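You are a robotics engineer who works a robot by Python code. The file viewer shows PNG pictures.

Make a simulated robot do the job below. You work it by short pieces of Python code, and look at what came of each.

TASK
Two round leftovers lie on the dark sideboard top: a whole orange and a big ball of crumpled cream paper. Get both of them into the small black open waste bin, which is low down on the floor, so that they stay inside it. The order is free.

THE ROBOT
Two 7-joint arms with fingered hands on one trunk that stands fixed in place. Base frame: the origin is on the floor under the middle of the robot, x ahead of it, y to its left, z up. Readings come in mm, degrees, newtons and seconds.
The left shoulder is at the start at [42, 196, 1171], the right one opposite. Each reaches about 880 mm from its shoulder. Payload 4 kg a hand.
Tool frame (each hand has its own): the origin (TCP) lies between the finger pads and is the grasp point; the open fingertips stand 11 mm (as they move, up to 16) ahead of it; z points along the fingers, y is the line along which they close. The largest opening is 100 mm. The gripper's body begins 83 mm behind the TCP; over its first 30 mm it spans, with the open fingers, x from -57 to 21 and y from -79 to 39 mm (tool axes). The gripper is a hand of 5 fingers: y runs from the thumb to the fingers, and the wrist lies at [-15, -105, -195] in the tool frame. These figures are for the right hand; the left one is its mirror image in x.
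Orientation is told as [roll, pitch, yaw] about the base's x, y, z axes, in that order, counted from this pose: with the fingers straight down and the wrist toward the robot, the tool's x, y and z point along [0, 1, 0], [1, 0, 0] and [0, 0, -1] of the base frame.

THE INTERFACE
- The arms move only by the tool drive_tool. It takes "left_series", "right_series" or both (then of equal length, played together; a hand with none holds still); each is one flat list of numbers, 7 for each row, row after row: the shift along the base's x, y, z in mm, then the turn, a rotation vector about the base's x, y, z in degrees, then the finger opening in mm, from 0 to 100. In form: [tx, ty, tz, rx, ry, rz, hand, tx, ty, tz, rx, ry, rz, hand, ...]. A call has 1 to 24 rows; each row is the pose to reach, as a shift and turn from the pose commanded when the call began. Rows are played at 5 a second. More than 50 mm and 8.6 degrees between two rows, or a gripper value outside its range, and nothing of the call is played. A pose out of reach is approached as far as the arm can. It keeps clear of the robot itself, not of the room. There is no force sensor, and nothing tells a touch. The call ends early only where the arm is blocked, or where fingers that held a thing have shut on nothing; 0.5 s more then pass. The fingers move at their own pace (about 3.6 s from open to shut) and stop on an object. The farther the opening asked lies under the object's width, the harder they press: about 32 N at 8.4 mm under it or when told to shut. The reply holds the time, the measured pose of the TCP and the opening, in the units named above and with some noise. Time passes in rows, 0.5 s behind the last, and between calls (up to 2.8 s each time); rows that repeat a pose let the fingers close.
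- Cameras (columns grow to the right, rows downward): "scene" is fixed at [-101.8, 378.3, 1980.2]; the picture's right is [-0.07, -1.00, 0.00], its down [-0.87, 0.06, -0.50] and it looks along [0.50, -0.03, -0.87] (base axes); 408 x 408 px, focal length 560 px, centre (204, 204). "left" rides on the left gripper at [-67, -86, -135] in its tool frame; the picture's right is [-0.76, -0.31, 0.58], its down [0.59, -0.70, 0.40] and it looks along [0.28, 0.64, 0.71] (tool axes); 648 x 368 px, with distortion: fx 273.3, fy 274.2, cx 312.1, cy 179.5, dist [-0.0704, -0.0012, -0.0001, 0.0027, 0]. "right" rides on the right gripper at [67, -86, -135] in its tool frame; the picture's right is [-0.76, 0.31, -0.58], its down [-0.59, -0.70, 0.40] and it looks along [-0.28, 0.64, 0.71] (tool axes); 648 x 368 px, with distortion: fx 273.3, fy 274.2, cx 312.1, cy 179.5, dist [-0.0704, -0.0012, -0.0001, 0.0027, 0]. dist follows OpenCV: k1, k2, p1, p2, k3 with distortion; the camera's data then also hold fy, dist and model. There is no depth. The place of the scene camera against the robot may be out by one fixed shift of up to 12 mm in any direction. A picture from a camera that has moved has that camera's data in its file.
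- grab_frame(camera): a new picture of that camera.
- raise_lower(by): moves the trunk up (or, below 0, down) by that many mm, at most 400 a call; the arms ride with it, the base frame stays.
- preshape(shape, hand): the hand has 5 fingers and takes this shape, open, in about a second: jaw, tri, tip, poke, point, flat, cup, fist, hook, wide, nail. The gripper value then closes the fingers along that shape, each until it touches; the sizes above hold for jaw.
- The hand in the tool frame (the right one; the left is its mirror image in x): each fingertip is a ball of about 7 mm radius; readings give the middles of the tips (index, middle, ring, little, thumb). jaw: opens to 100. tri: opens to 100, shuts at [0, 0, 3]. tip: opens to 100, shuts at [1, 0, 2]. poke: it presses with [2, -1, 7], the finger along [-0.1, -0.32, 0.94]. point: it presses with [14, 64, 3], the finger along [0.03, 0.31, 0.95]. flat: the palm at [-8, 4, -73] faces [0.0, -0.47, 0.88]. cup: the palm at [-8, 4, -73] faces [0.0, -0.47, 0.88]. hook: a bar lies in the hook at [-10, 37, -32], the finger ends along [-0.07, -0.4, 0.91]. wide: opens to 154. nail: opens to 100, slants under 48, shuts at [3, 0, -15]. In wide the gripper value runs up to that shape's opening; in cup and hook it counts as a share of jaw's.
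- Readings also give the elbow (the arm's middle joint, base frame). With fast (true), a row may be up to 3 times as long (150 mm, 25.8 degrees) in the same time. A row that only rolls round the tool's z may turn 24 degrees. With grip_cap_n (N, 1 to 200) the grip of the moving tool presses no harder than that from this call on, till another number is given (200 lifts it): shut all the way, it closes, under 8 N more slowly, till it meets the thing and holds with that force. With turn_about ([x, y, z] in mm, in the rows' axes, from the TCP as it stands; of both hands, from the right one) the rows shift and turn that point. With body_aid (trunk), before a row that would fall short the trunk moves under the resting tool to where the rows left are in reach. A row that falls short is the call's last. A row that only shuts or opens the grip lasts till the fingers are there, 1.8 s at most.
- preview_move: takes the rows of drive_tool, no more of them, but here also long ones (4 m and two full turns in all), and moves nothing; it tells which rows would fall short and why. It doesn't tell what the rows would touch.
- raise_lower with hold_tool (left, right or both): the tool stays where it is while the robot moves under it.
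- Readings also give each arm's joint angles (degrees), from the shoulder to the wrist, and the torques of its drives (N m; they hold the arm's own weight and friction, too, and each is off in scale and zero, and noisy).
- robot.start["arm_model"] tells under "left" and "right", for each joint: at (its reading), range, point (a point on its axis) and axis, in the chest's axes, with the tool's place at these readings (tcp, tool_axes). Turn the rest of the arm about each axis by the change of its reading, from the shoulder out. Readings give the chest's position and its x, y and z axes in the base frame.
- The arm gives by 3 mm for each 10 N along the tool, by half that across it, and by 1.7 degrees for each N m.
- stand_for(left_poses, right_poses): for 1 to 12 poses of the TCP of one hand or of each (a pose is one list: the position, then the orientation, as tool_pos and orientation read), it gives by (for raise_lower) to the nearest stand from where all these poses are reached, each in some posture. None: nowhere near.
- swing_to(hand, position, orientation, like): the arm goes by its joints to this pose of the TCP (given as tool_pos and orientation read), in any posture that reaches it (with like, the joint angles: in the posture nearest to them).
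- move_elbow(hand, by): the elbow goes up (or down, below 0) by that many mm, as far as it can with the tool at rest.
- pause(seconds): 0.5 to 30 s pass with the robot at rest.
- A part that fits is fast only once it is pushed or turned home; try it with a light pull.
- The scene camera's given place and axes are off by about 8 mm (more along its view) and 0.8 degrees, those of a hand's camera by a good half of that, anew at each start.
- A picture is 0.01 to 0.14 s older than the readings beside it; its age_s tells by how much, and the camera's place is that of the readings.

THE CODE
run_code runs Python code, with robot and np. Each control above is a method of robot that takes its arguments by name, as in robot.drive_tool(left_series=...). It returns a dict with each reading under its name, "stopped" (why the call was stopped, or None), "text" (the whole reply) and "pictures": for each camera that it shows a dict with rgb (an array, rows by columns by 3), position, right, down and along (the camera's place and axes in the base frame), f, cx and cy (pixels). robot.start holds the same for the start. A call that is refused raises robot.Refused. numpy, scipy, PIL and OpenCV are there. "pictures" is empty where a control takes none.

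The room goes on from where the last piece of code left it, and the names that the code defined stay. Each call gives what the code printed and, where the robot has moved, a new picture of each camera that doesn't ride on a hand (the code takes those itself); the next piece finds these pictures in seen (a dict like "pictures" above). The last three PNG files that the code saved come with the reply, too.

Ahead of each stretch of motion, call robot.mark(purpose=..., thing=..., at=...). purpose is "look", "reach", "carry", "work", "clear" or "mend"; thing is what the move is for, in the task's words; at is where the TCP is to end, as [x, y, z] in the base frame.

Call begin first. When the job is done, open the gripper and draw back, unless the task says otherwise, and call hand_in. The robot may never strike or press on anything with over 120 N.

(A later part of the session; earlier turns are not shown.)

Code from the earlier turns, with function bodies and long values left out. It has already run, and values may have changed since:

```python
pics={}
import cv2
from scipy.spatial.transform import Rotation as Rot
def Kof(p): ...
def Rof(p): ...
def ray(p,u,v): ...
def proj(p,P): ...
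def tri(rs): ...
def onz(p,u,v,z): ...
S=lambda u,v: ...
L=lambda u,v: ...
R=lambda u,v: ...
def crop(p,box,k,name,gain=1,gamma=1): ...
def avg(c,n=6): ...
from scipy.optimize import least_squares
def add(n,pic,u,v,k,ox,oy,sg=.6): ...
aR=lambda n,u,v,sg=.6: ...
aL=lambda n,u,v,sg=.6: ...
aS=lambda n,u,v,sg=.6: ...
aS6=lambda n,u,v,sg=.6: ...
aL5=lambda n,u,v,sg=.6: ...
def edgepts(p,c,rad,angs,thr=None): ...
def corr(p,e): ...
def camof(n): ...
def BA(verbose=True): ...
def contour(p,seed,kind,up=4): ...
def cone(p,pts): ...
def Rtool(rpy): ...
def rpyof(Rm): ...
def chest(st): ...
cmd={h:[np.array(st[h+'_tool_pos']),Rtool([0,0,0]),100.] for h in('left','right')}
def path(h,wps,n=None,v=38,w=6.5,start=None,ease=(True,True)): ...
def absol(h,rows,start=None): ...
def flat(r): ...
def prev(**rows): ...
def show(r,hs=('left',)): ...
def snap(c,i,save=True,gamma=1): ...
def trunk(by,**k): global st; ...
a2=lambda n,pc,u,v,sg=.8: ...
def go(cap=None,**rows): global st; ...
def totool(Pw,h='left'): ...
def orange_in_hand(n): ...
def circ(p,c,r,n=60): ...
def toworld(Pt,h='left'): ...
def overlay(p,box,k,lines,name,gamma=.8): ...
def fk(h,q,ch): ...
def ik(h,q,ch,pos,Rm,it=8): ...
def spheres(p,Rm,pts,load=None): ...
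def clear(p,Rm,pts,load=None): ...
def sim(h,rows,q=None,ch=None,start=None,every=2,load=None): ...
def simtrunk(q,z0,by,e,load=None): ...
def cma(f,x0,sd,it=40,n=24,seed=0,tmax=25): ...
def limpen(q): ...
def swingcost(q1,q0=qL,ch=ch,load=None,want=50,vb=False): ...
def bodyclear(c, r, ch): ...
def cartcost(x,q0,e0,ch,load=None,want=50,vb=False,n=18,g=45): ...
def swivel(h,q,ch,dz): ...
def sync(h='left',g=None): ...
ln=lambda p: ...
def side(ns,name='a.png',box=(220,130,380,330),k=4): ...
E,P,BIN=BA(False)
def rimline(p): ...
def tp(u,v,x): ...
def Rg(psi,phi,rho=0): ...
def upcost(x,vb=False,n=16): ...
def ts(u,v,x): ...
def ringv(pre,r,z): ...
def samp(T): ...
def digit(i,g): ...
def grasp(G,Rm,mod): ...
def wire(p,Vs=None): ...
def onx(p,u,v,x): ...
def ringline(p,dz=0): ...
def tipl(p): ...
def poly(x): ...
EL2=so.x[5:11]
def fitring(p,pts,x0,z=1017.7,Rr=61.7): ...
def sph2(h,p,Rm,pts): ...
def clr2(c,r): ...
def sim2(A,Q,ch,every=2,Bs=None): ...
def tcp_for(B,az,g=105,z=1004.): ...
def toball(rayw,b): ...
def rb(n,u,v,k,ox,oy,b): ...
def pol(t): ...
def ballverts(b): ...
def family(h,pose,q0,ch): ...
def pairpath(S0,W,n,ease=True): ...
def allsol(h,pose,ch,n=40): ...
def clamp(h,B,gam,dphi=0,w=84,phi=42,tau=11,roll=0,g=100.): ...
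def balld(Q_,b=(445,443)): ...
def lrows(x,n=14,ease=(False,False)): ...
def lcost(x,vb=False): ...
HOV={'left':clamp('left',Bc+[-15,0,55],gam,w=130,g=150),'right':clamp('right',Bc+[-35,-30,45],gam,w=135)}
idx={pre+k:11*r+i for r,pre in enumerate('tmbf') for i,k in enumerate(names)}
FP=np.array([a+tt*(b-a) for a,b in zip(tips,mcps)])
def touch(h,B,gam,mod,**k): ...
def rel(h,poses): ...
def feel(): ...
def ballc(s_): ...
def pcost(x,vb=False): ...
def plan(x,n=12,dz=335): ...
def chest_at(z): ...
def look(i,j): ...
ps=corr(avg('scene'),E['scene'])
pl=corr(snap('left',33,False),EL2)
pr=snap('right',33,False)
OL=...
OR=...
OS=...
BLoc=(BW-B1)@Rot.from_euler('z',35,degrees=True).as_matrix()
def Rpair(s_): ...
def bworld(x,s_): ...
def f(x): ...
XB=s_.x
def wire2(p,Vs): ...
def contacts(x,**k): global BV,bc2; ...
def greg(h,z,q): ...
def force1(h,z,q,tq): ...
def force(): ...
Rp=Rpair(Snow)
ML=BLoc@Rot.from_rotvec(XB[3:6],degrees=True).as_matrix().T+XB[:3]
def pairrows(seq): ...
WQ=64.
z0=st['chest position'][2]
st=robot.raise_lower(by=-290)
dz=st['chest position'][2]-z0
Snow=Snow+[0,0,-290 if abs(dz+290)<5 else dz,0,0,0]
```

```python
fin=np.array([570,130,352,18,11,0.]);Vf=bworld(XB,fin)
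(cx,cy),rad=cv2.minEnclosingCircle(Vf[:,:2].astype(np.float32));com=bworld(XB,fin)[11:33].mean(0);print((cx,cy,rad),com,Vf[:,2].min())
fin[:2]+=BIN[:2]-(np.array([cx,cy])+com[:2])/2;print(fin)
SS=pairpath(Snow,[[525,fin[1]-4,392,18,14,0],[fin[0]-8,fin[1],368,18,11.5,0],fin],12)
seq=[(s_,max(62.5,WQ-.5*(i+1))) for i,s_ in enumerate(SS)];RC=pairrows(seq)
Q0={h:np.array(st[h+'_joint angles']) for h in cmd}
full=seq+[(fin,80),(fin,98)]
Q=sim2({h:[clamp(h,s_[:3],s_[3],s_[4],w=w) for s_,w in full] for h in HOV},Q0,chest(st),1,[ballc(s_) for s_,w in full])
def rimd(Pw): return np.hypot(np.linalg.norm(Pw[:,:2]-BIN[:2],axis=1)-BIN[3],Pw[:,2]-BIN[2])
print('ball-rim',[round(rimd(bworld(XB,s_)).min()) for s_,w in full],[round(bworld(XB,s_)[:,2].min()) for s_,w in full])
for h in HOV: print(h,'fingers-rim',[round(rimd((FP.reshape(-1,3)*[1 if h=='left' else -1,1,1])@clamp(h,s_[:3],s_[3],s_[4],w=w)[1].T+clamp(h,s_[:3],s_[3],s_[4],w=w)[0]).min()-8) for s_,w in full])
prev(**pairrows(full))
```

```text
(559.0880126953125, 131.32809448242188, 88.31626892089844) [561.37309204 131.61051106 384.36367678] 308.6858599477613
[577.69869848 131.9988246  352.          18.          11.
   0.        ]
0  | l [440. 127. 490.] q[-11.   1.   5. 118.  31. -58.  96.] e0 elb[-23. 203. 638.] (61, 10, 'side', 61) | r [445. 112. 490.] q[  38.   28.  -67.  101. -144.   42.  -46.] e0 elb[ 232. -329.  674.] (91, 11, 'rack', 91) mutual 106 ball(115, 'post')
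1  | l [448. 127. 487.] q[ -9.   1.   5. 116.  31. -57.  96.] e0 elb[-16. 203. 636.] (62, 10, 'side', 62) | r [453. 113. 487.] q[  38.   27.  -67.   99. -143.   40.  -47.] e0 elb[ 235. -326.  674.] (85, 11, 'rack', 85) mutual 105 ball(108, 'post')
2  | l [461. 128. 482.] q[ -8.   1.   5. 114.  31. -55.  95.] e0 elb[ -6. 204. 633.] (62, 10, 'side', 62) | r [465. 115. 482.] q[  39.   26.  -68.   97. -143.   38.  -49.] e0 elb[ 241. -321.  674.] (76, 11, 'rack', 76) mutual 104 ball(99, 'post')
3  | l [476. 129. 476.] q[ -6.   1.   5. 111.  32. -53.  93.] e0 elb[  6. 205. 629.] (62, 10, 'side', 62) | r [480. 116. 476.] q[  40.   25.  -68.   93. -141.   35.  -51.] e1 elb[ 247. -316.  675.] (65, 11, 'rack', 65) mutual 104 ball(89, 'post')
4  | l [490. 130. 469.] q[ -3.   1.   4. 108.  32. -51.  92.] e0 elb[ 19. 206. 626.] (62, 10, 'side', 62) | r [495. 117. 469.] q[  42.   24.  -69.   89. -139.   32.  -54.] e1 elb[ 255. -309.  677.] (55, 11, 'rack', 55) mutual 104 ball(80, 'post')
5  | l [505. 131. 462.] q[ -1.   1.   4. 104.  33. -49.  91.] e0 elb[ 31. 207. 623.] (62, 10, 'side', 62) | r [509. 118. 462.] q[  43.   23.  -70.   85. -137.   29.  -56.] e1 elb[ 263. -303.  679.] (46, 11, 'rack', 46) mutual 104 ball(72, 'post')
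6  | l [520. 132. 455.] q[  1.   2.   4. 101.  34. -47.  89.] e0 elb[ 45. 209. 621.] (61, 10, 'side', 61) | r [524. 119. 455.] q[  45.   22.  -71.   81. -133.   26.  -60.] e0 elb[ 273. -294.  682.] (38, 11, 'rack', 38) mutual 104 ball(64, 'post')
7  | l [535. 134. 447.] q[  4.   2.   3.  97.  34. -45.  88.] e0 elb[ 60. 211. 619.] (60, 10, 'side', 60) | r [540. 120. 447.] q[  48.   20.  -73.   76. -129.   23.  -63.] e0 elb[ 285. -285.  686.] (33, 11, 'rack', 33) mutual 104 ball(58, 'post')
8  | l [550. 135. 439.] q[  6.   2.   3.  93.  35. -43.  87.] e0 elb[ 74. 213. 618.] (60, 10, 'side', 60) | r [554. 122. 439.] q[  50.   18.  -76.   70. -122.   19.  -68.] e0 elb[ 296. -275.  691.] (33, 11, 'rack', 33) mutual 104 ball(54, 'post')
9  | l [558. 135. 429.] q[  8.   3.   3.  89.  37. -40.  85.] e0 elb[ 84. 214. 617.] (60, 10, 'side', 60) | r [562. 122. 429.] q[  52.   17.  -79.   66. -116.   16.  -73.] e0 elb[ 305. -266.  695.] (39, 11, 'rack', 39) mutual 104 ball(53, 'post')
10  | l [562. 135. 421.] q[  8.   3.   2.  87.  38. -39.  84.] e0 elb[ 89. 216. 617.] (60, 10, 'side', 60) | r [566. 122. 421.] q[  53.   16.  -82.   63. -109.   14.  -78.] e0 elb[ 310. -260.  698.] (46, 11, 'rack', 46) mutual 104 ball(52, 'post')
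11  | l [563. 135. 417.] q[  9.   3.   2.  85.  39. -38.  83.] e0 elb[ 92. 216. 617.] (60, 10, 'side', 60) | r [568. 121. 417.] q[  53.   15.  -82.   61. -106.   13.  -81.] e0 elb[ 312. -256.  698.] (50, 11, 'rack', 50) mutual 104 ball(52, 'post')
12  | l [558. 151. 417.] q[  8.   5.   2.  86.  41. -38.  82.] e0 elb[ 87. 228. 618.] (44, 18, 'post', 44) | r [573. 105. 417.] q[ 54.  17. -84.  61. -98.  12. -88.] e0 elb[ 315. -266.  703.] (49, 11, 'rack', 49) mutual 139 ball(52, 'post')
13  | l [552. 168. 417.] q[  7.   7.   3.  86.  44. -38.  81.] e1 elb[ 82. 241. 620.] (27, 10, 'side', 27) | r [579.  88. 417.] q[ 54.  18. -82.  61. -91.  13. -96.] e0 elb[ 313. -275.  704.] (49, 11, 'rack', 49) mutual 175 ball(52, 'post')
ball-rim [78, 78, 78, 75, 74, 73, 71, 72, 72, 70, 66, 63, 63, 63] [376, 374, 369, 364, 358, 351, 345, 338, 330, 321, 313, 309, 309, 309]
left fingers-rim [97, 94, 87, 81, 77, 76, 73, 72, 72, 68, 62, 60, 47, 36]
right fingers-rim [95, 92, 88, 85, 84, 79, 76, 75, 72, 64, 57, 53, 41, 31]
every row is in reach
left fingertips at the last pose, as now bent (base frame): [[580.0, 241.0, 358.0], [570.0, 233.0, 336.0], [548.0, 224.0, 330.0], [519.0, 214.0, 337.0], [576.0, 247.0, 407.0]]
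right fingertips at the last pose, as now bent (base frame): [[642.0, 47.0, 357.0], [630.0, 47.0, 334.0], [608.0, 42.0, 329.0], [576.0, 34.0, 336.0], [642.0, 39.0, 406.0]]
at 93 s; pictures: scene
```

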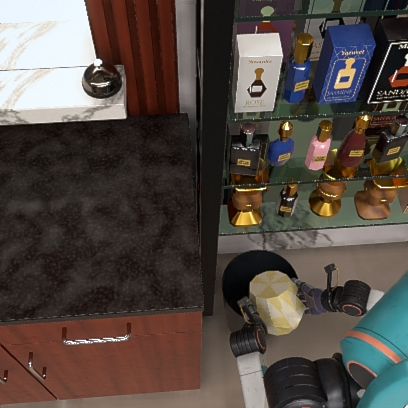

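```python
SS=pairpath(Snow,[[520,fin[1]-4,386,18,14,0],[fin[0]-10,fin[1],363,18,11.5,0],fin],12)
seq=[(s_,max(62.5,WQ-.5*(i+1))) for i,s_ in enumerate(SS)]
robot.mark(purpose='carry',thing='ball of crumpled cream paper',at=[563,135,417])
go(**pairrows(seq));Snow=SS[-1];WQ=62.5;feel();force()
pl=corr(snap('left',36,False),EL2);pr=snap('right',36,False);ps=corr(avg('scene'),E['scene']);Vw=bworld(XB,Snow)
for cam,nm,box,k in((pl,'a.png',(0,0,648,368),2),(pr,'c.png',(0,0,648,368),2),(ps,'b.png',(190,210,350,360),7)):overlay(cam,box,k,wire2(cam,Vw)[:2]+[(rimline(cam),'cyan')],nm)
```

```text
t 96.2 stopped None chest [78.5, 1.1, 966.2] [0.9667, 0.0, -0.2558] [-164.0, 583.0]
left {'tool_pos': [563.9, 134.8, 417.3], 'orientation': [-70.9, 51.3, 52.3], 'finger_gap': 0.0, 'shape': 'flat', 'fingertips': [[-12.4, 93.7, -27.5], [10.6, 101.8, -22.8], [32.9, 91.7, -24.6], [54.1, 72.7, -37.9], [-38.4, 55.5, -45.0]], 'joint angles': [9.6, 13.0, -9.6, 85.2, 37.4, -31.1, 97.7], 'joint torques': [7.66, 3.22, 2.94, 6.46, 0.08, 0.96, 0.09], 'elbow': [97.4, 269.4, 625.6]}
right {'tool_pos': [567.8, 121.5, 414.3], 'orientation': [70.4, 51.2, -16.6], 'finger_gap': 0.0, 'shape': 'flat', 'fingertips': [[12.6, 92.2, -26.8], [-11.2, 101.7, -23.3], [-32.5, 92.9, -25.7], [-55.2, 73.1, -39.4], [39.9, 55.7, -44.9]], 'joint angles': [54.6, 14.8, -85.0, 59.9, -104.3, 11.4, -80.6], 'joint torques': [19.19, -3.7, 3.65, 2.49, -0.04, -1.15, -0.11], 'elbow': [318.2, -254.2, 705.0]}
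left tip defl [ 1.2  0.5 -2.4  0.  -0.2] hand give 0.0 lowest 324.0
right tip defl [-0.1  0.9 -0.9  1.5 -0.2] hand give 0.9 lowest 321.0
squeeze N [(np.float64(0.3), array([ 0.04, -0.01])), (np.float64(-1.3), array([-0.04,  0.06]))]
at 96 s; pictures: scene, a.png, c.png, b.png
```

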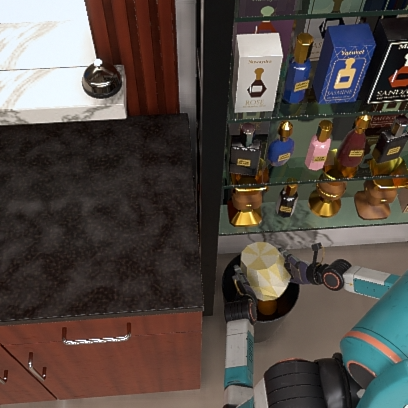

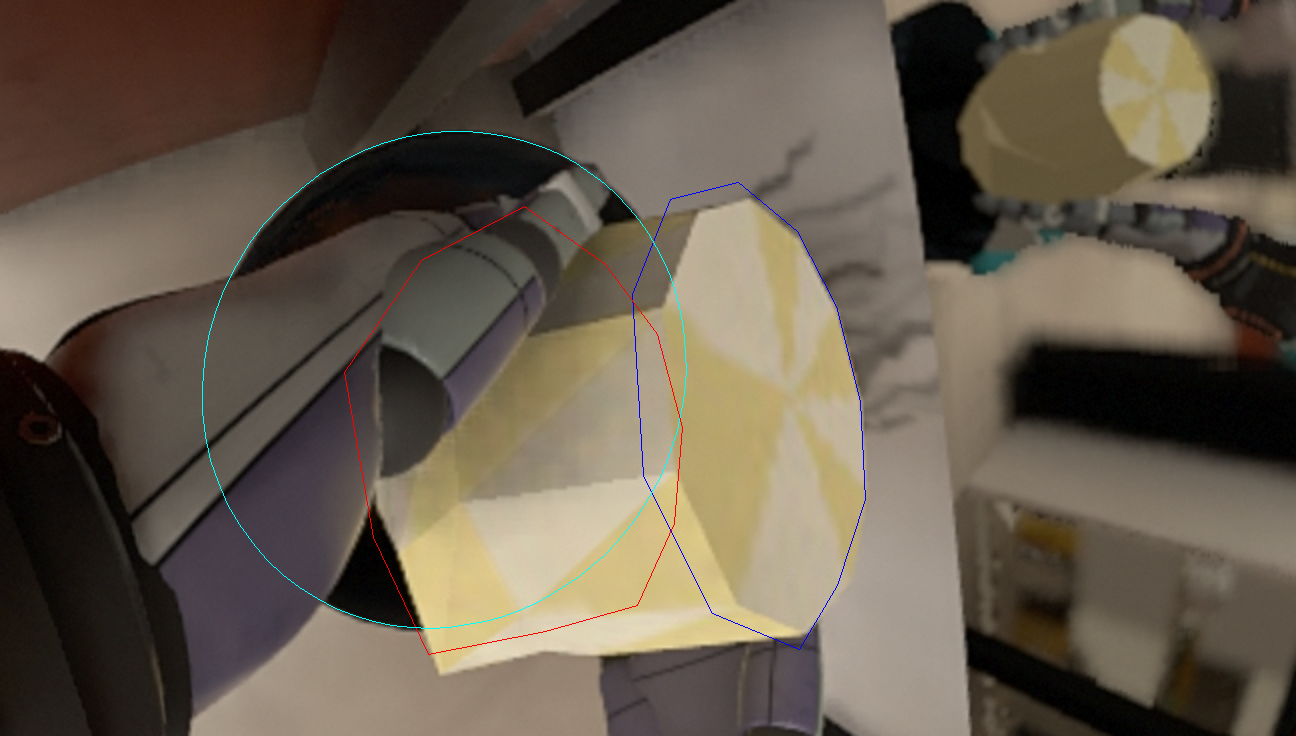

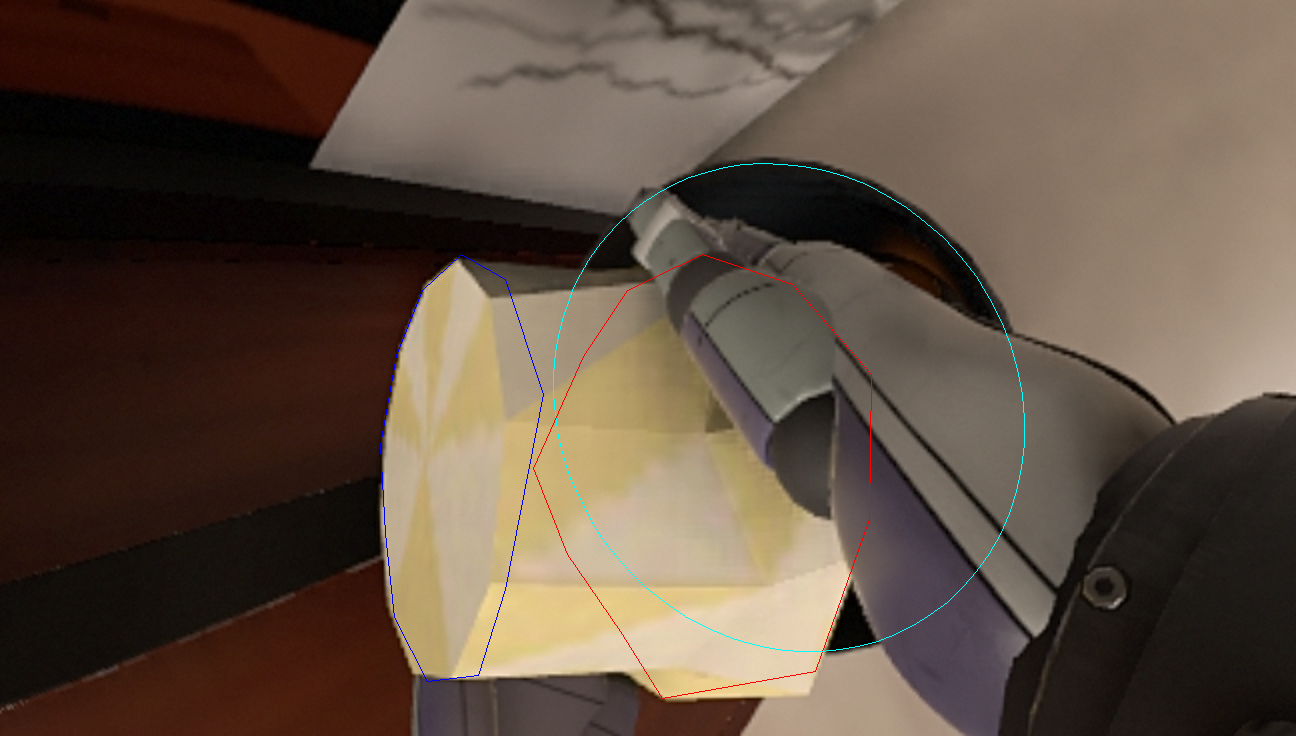

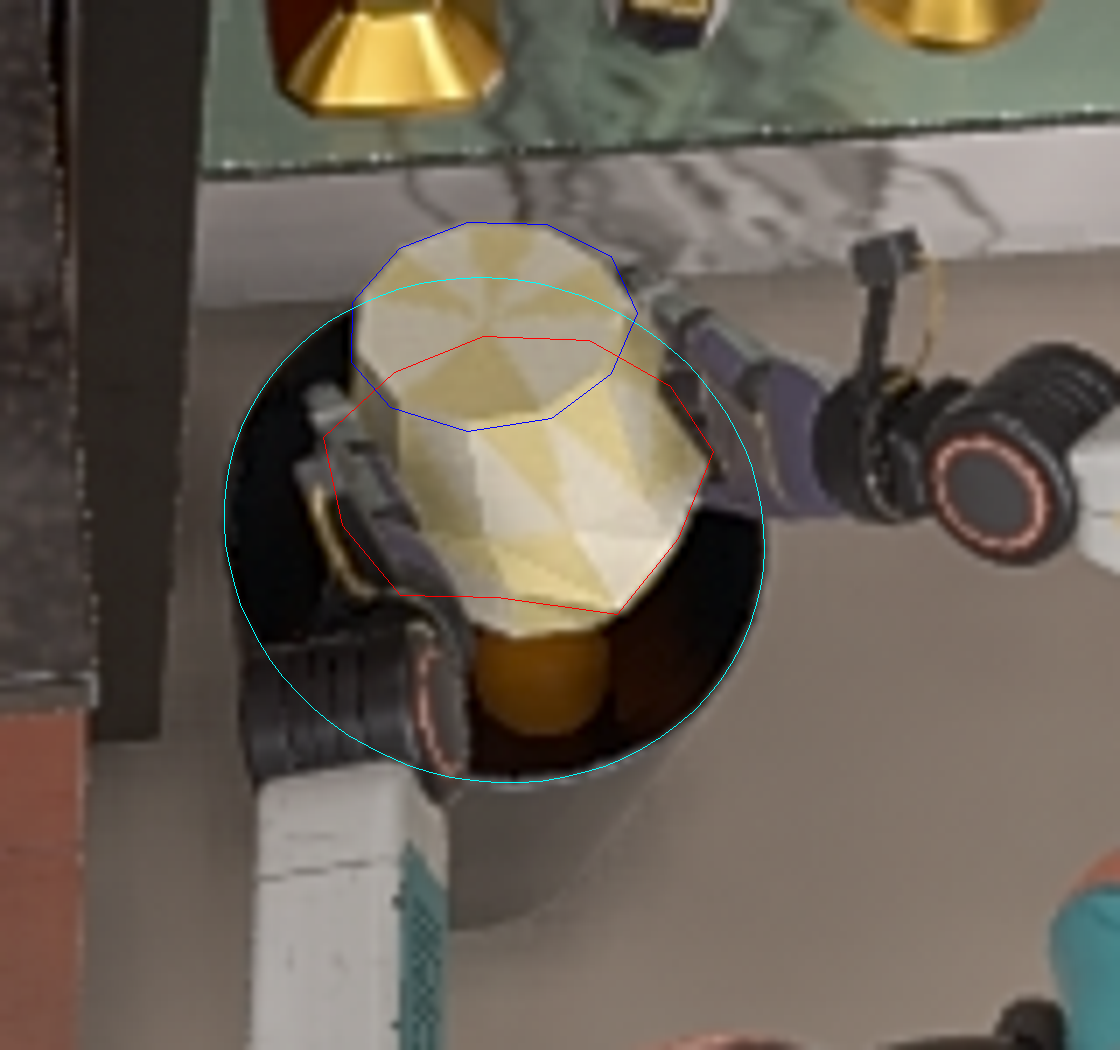

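```python
import inspect
print(Snow,WQ)
print(cmd)
r=pairrows([(Snow,72),(Snow,85),(Snow,93),(Snow,93)])
print(r)
print(prev(**r))
snap('left',1);snap('right',2)
```

```text
[577.69869848 131.9988246  352.          18.          11.
   0.        ] 62.5
{'left': [array([563.34333938, 134.56248234, 416.78510073]), array([[-0.71325156,  0.38245096,  0.58736996],
       [-0.38084548,  0.49204331, -0.78284743],
       [-0.58841222, -0.78206435, -0.20529594]]), np.float64(100.0)], 'right': [array([567.59184922, 121.48691356, 416.78510073]), array([[ 0.80088799,  0.59862513,  0.01504611],
       [ 0.11112829, -0.17327236,  0.97858428],
       [ 0.58841222, -0.78206435, -0.20529594]]), np.float64(100.0)]}
{'left': array([[ -2.93566145,   9.0350369 ,   0.        ,   0.        ,
          0.        ,  -0.        , 100.        ],
       [ -6.95288237,  21.39877162,   0.        ,   0.        ,
          0.        ,  -0.        , 100.        ],
       [ -9.42501833,  29.00722375,   0.        ,   0.        ,
          0.        ,  -0.        , 100.        ],
       [ -9.42501833,  29.00722375,   0.        ,   0.        ,
          0.        ,  -0.        , 100.        ]]), 'right': array([[  2.93566145,  -9.0350369 ,   0.        ,  -0.        ,
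          0.        ,  -0.        , 100.        ],
       [  6.95288237, -21.39877162,   0.        ,  -0.        ,
          0.        ,  -0.        , 100.        ],
       [  9.42501833, -29.00722375,   0.        ,  -0.        ,
          0.        ,  -0.        , 100.        ],
       [  9.42501833, -29.00722375,   0.        ,  -0.        ,
          0.        ,  -0.        , 100.        ]])}
every row is in reach
left fingertips at the last pose, as now bent (base frame): [[581.0, 236.0, 358.0], [571.0, 228.0, 336.0], [551.0, 216.0, 331.0], [521.0, 209.0, 337.0], [576.0, 242.0, 406.0]]
right fingertips at the last pose, as now bent (base frame): [[641.0, 52.0, 357.0], [628.0, 52.0, 334.0], [605.0, 48.0, 329.0], [576.0, 36.0, 334.0], [641.0, 44.0, 405.0]]
None
at 96 s; pictures: scene, left1.png, right2.png
```

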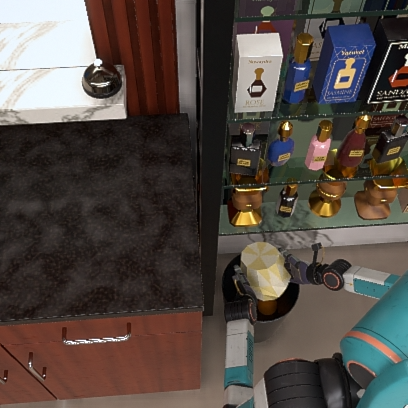

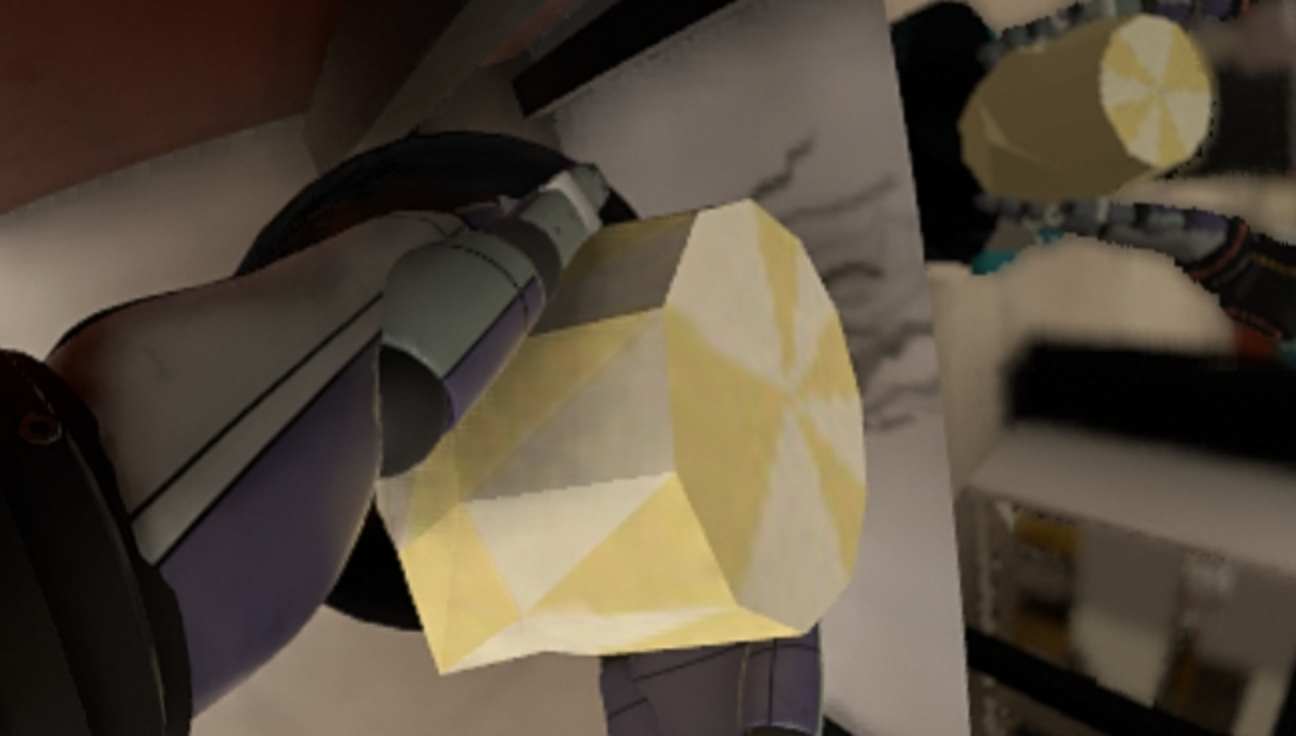

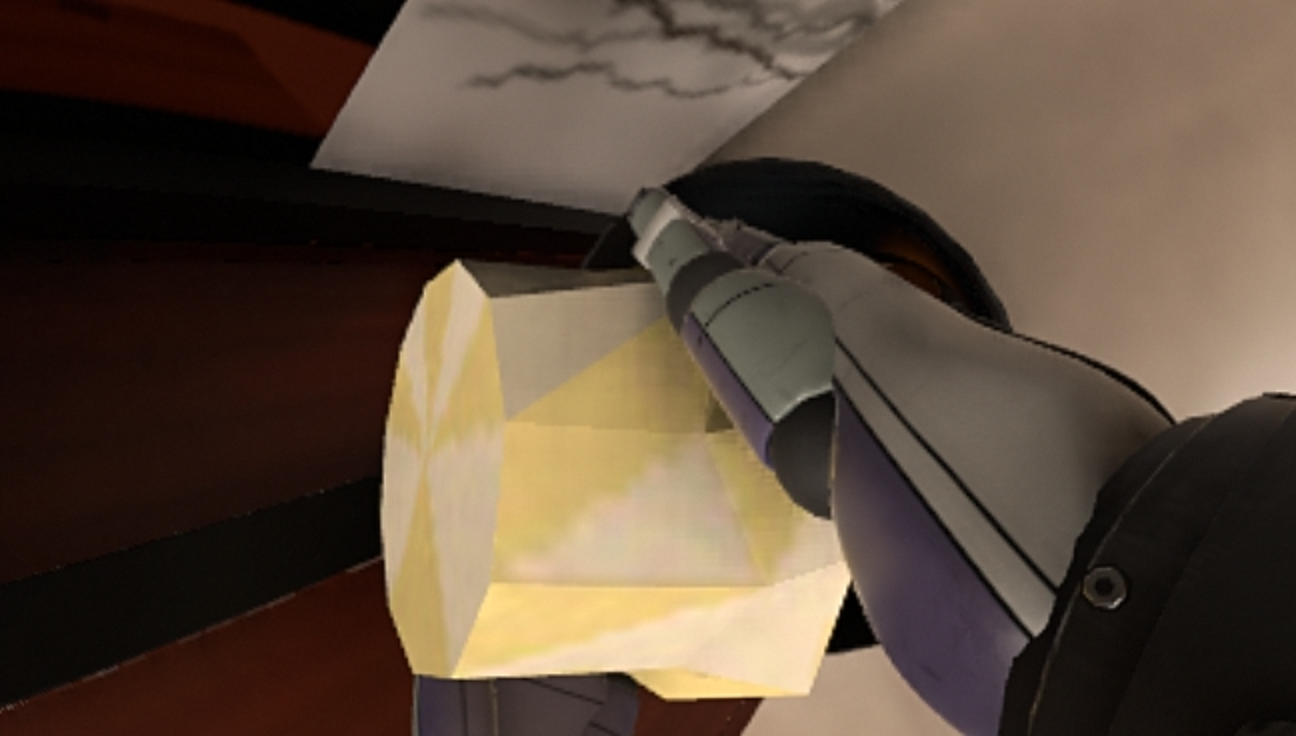

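```python
robot.mark(purpose='clear', thing='ball of crumpled cream paper', at=[554,163,417])
go(**pairrows([(Snow,72),(Snow,86),(Snow,94)]))
snap('left',3);snap('right',4)
crop(avg('scene'),(180,200,360,380),5,'sc.png')
```

```text
t 97.3 stopped None chest [78.5, 1.1, 966.2] [0.9667, 0.0, -0.2558] [-164.0, 583.0]
left {'tool_pos': [555.4, 164.3, 416.5], 'orientation': [-71.0, 51.5, 52.0], 'finger_gap': 0.0, 'shape': 'flat', 'fingertips': [[-12.4, 93.7, -27.5], [10.6, 101.8, -22.8], [32.9, 94.3, -26.9], [54.1, 72.7, -37.9], [-38.2, 58.0, -45.0]], 'joint angles': [8.2, 17.2, -9.4, 85.8, 43.4, -30.0, 95.4], 'joint torques': [6.85, 6.23, 4.53, 5.34, -0.03, 0.95, -0.01], 'elbow': [86.4, 293.4, 632.1]}
right {'tool_pos': [576.5, 91.5, 415.7], 'orientation': [70.5, 51.4, -16.6], 'finger_gap': 0.0, 'shape': 'flat', 'fingertips': [[12.6, 92.2, -26.8], [-11.2, 101.7, -23.3], [-32.5, 92.9, -25.7], [-55.2, 73.1, -39.4], [40.6, 56.1, -44.8]], 'joint angles': [54.8, 17.8, -84.0, 60.3, -91.1, 12.2, -94.2], 'joint torques': [20.16, -1.41, 3.48, 2.39, -0.1, -1.09, 0.06], 'elbow': [314.9, -273.9, 709.5]}
at 97 s; pictures: scene, left3.png, right4.png, sc.png
```

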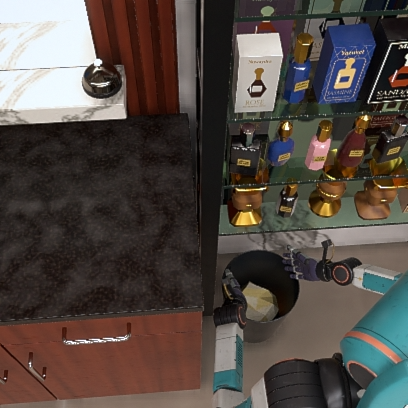

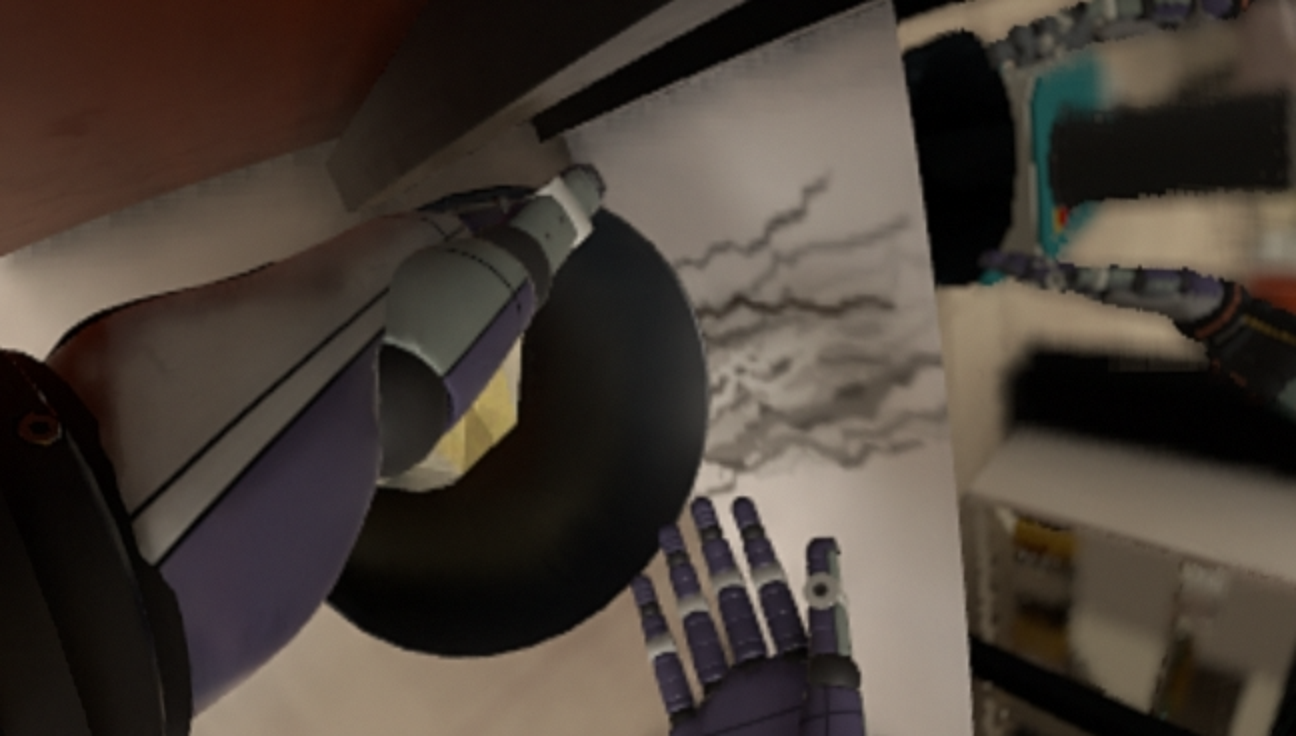

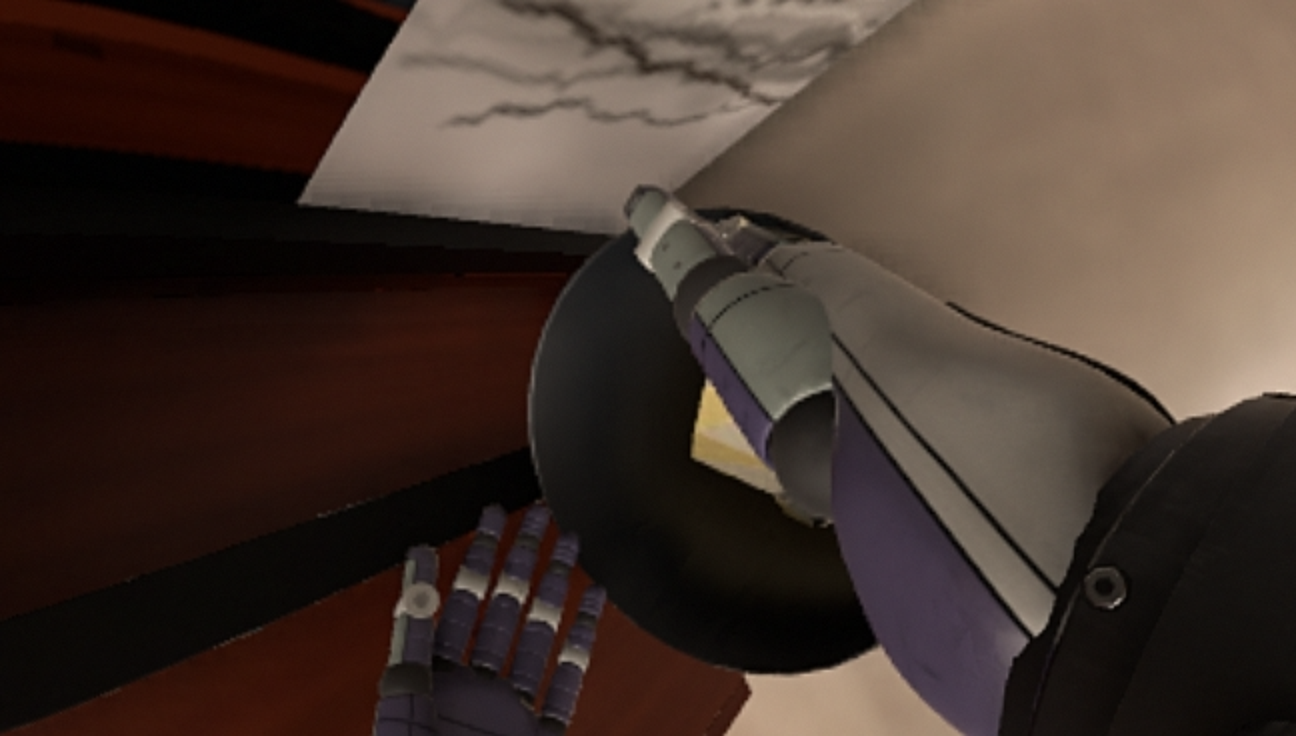

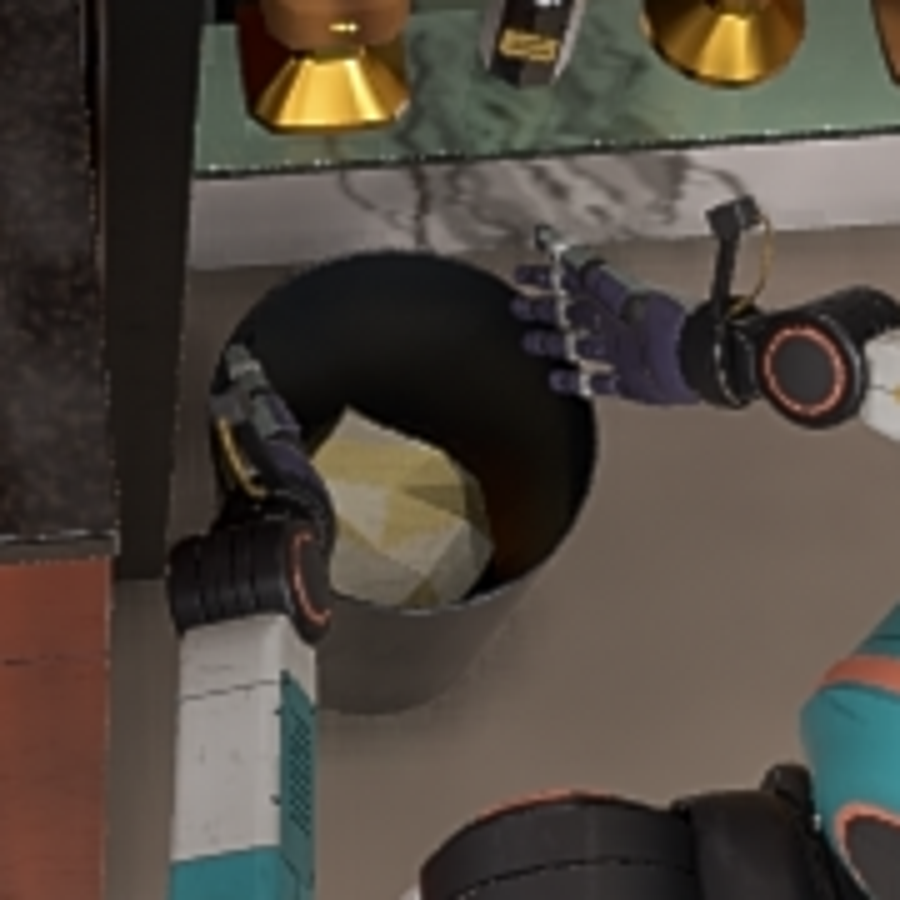

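```python
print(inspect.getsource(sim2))
P=pairpath(Snow,[[520,120,378,18,12,0],[430,108,425,18,15,0]],8)
ws=np.linspace(94,90,len(P))
seq=list(zip(P,ws))
r=pairrows(seq)
np.set_printoptions(suppress=True,precision=1)
print(r)
prev(**r)
print(st.keys())
print(type(Q0),Q0)
```

```text
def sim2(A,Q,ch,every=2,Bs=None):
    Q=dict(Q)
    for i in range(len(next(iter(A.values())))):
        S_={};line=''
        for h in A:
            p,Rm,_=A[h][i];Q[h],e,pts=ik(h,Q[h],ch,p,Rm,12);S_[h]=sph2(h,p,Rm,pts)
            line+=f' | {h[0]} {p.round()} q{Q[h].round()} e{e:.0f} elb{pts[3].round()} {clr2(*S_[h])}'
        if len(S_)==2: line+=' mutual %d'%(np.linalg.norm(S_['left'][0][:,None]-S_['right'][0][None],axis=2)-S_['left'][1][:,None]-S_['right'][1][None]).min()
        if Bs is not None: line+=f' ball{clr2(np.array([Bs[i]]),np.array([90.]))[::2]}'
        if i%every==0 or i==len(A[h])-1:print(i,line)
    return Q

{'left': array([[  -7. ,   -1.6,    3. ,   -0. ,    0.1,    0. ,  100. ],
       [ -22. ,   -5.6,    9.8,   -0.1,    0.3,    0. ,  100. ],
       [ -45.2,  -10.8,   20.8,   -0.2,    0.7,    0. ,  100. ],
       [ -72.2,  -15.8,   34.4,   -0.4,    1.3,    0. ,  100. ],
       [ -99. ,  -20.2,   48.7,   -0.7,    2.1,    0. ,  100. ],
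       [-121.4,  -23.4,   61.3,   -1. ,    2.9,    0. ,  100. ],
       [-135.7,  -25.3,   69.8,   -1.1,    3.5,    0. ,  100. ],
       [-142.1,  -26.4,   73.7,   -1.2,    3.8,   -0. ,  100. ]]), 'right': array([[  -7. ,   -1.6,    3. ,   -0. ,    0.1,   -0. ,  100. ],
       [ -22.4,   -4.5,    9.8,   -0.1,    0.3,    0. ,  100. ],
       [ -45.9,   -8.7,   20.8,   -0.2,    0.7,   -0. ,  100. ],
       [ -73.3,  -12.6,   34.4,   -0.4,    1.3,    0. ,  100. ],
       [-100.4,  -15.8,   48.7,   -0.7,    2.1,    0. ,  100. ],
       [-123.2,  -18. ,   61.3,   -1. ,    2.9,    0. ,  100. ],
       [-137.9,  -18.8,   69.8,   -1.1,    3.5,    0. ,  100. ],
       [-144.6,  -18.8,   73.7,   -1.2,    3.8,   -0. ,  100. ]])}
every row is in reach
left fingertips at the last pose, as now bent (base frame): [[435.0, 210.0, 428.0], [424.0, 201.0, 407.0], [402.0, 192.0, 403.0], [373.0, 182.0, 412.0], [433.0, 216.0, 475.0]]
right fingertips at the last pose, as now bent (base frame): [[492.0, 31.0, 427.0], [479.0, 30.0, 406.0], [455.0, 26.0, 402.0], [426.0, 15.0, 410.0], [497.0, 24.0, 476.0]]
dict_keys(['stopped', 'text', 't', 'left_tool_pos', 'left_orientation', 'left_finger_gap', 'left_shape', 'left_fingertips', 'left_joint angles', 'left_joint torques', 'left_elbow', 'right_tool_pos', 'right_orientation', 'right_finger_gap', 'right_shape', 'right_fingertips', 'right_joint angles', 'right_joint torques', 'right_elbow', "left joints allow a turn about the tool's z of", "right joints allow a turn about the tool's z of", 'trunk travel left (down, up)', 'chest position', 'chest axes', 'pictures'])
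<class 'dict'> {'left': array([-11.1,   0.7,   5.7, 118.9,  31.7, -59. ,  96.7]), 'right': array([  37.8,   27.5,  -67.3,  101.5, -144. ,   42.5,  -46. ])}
at 97 s; pictures: scene
```

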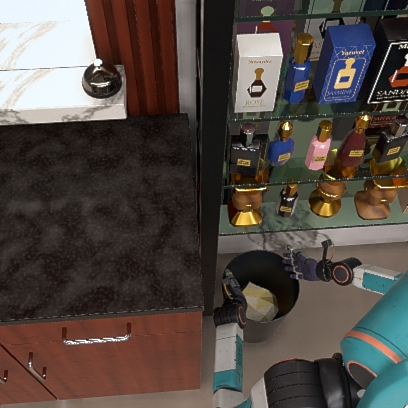

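```python
Qn={h:np.array(st[h+'_joint angles']) for h in HOV}
A={h:[clamp(h,s_[:3],s_[3],s_[4],w=w) for s_,w in seq] for h in HOV}
sim2(A,Qn,chest(st),1);
```

```text
0  | l [547. 163. 420.] q[  7.  17.  -9.  88.  42. -31.  96.] e0 elb[ 80. 293. 631.] (28, 8, 'side', 28) | r [570.  90. 420.] q[ 55.  20. -86.  64. -95.  11. -88.] e0 elb[ 316. -282.  710.] (47, 11, 'rack', 47) mutual 167
1  | l [532. 159. 427.] q[  4.  16.  -8.  92.  40. -32.  98.] e1 elb[ 64. 290. 632.] (33, 8, 'side', 33) | r [555.  87. 427.] q[  54.   22.  -85.   69. -111.   12.  -73.] e1 elb[ 308. -297.  708.] (44, 11, 'rack', 44) mutual 166
2  | l [508. 154. 438.] q[ -1.  16.  -7.  98.  37. -34. 100.] e0 elb[ 39. 288. 634.] (41, 10, 'side', 41) | r [531.  83. 438.] q[  49.   25.  -78.   78. -125.   18.  -64.] e0 elb[ 282. -316.  697.] (47, 11, 'rack', 47) mutual 165
3  | l [481. 149. 451.] q[ -5.  15.  -5. 104.  35. -36. 102.] e0 elb[ 11. 285. 640.] (45, 10, 'side', 45) | r [504.  79. 451.] q[  43.   28.  -73.   86. -134.   23.  -59.] e1 elb[ 257. -333.  689.] (60, 11, 'rack', 60) mutual 164
4  | l [455. 144. 465.] q[-10.  15.  -4. 110.  33. -38. 103.] e0 elb[-15. 283. 648.] (49, 10, 'side', 49) | r [477.  76. 465.] q[  39.   31.  -69.   94. -140.   27.  -54.] e0 elb[ 235. -348.  685.] (79, 11, 'rack', 79) mutual 163
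5  | l [432. 141. 478.] q[-14.  15.  -3. 115.  32. -40. 105.] e1 elb[-37. 282. 656.] (54, 10, 'side', 54) | r [454.  74. 478.] q[  36.   33.  -67.  100. -144.   31.  -51.] e0 elb[ 219. -358.  683.] (97, 11, 'rack', 97) mutual 162
6  | l [418. 139. 487.] q[-17.  14.  -3. 118.  32. -41. 105.] e0 elb[-51. 281. 662.] (60, 10, 'side', 60) | r [439.  73. 487.] q[  34.   34.  -66.  104. -146.   33.  -49.] e1 elb[ 209. -364.  682.] (110, 11, 'rack', 110) mutual 160
7  | l [411. 138. 491.] q[-18.  14.  -2. 120.  31. -42. 106.] e0 elb[-57. 280. 665.] (63, 10, 'side', 63) | r [433.  73. 491.] q[  33.   34.  -66.  105. -147.   34.  -48.] e0 elb[ 205. -366.  682.] (116, 11, 'rack', 116) mutual 159
at 97 s; pictures: none, as the robot has not moved
```

```python
robot.mark(purpose='clear', thing='waste bin', at=[411,138,491])
go(**r)
snap('left',5,gamma=1);snap('right',6,gamma=1)
crop(avg('scene'),(180,200,360,380),5,'sc.png')
```

```text
t 99.4 stopped None chest [76.6, 0.9, 967.8] [0.9669, 0.0, -0.2553] [-164.0, 583.0]
left {'tool_pos': [412.2, 139.6, 489.7], 'orientation': [-67.6, 54.4, 55.0], 'finger_gap': 0.0, 'shape': 'flat', 'fingertips': [[-12.4, 93.7, -27.5], [10.6, 101.8, -22.8], [32.9, 94.3, -26.9], [54.1, 72.7, -37.9], [-41.5, 54.8, -44.7]], 'joint angles': [-17.8, 14.5, -2.7, 119.3, 31.2, -40.6, 105.9], 'joint torques': [-0.25, 4.92, 2.72, 4.97, -0.04, 1.13, -0.05], 'elbow': [-55.0, 280.7, 665.1]}
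right {'tool_pos': [432.6, 74.4, 490.1], 'orientation': [67.0, 54.8, -19.2], 'finger_gap': 0.0, 'shape': 'flat', 'fingertips': [[12.6, 92.2, -26.8], [-11.2, 101.7, -23.3], [-32.5, 92.9, -25.7], [-55.2, 73.1, -39.4], [40.6, 56.1, -44.8]], 'joint angles': [33.1, 34.0, -65.6, 105.0, -147.1, 34.3, -48.9], 'joint torques': [11.39, 3.37, 3.3, 4.03, -0.25, -1.27, -0.06], 'elbow': [203.8, -363.1, 679.6]}
at 99 s; pictures: scene, left5.png, right6.png, sc.png
```

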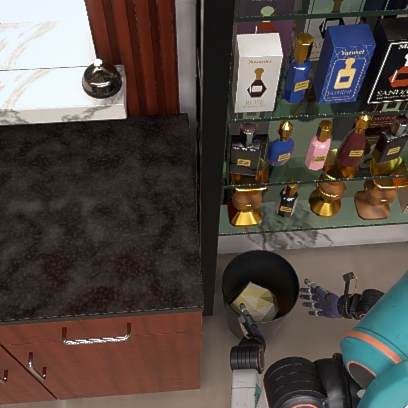

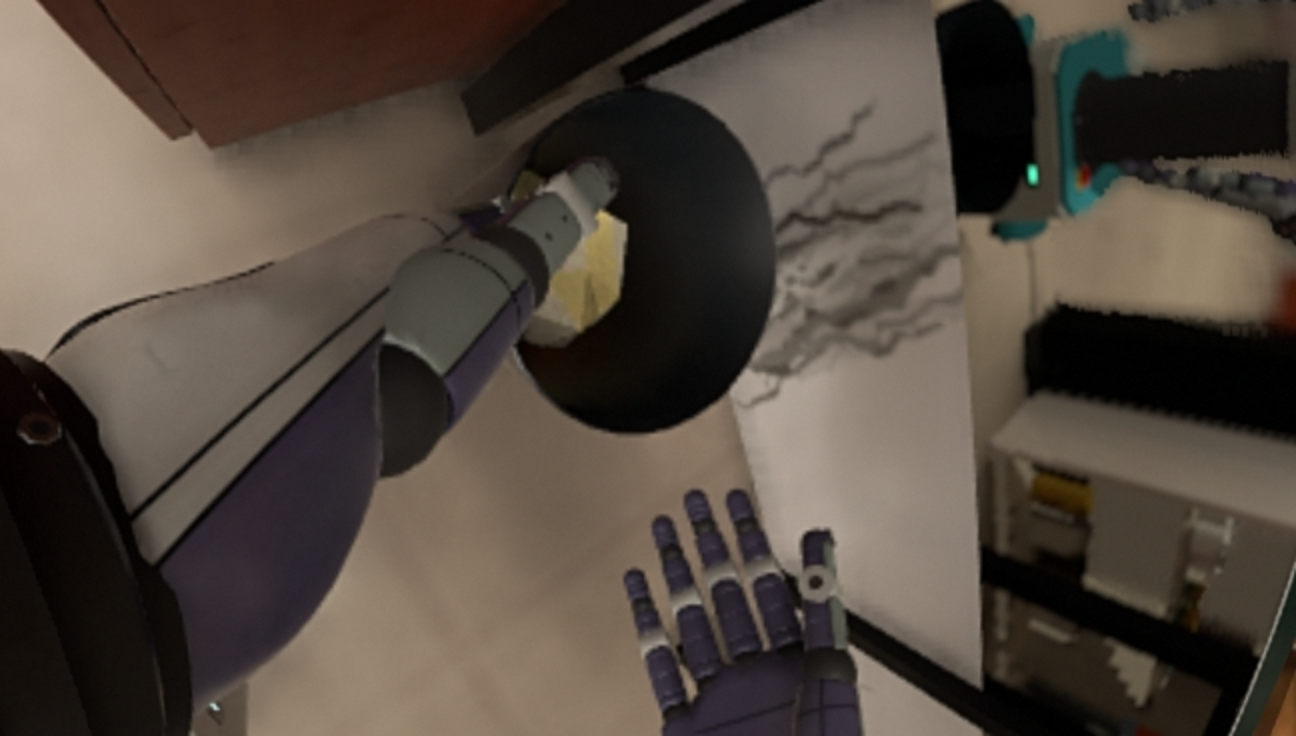

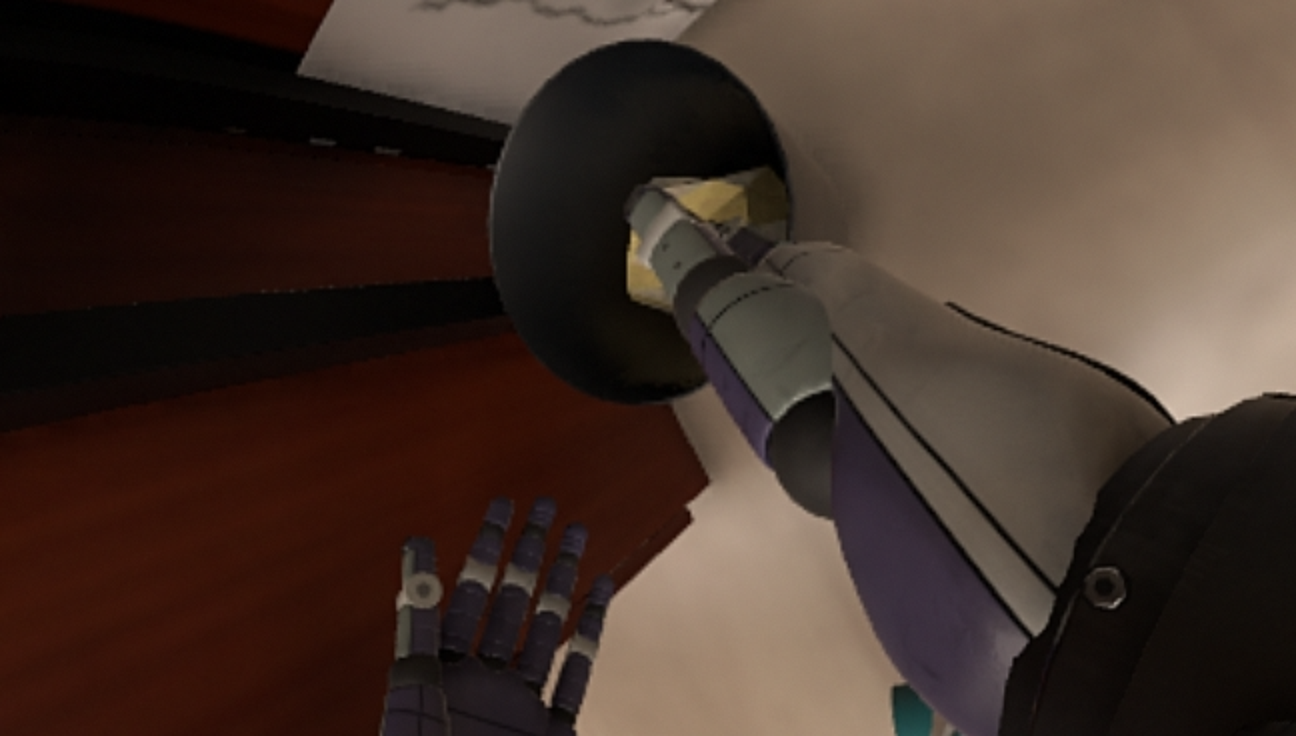

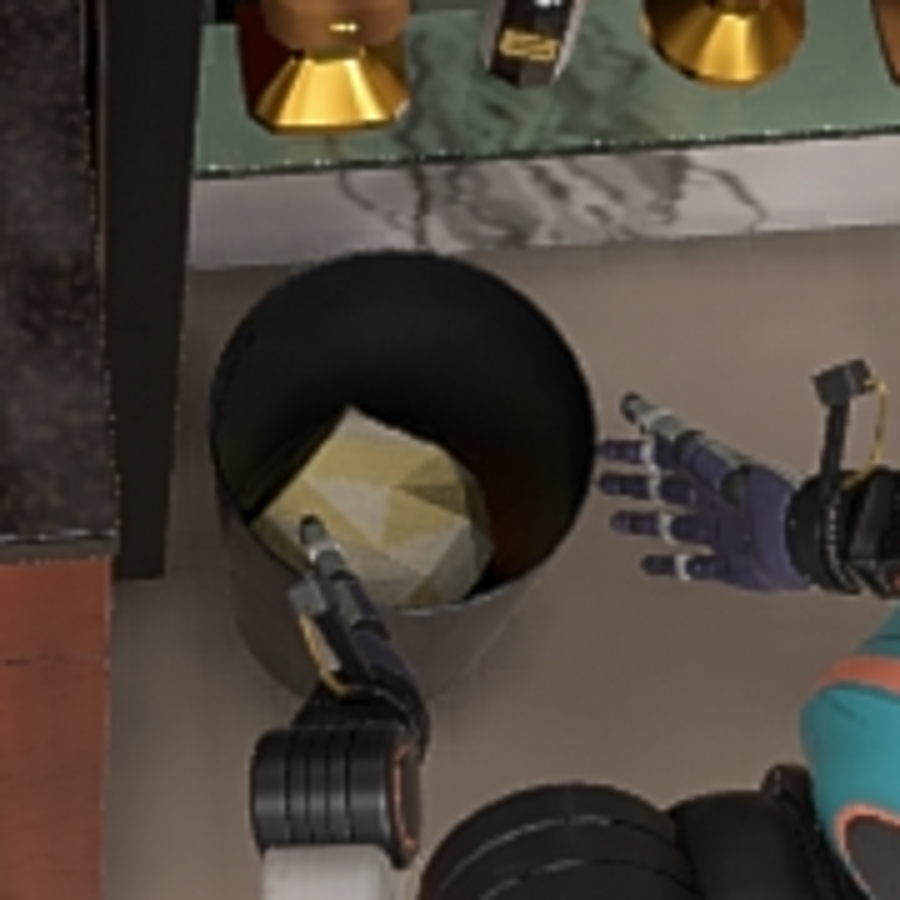

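```python
import cv2
from PIL import Image
def ray_(p,uv):
    K=np.array([[p['f'],0,p['cx']],[0,p.get('fy',p['f']),p['cy']],[0,0,1]],float)
    d=np.array(p.get('dist',[0]*5),float)
    x,y=cv2.undistortPoints(np.array([[uv]],float),K,d)[0,0]
    v=x*np.array(p['right'])+y*np.array(p['down'])+np.array(p['along'])
    return np.array(p['position'],float),v/np.linalg.norm(v)
sc=robot.grab_frame(camera='scene')['pictures']['scene']
rs=[ray_(sc,(180+349/5,200+407/5)),ray_(pics['left5'],(626/2,224/2)),ray_(pics['right6'],(628/2,297/2))]
M=sum(np.eye(3)-np.outer(v,v) for o,v in rs);b=sum((np.eye(3)-np.outer(v,v))@o for o,v in rs)
X=np.linalg.solve(M,b);print('ball top corner',X,[round(float(np.linalg.norm(np.cross(X-o,v))),1) for o,v in rs])
a=np.array(robot.start['pictures']['scene']['rgb']);c=np.array(sc['rgb'])
Image.fromarray(np.hstack([a,c]).astype('uint8')).resize((1632,816),Image.LANCZOS).save('cmp.png')
```

```text
ball top corner [554.1 174.6 278.1] [20.0, 9.6, 27.5]
at 99 s; pictures: cmp.png
```

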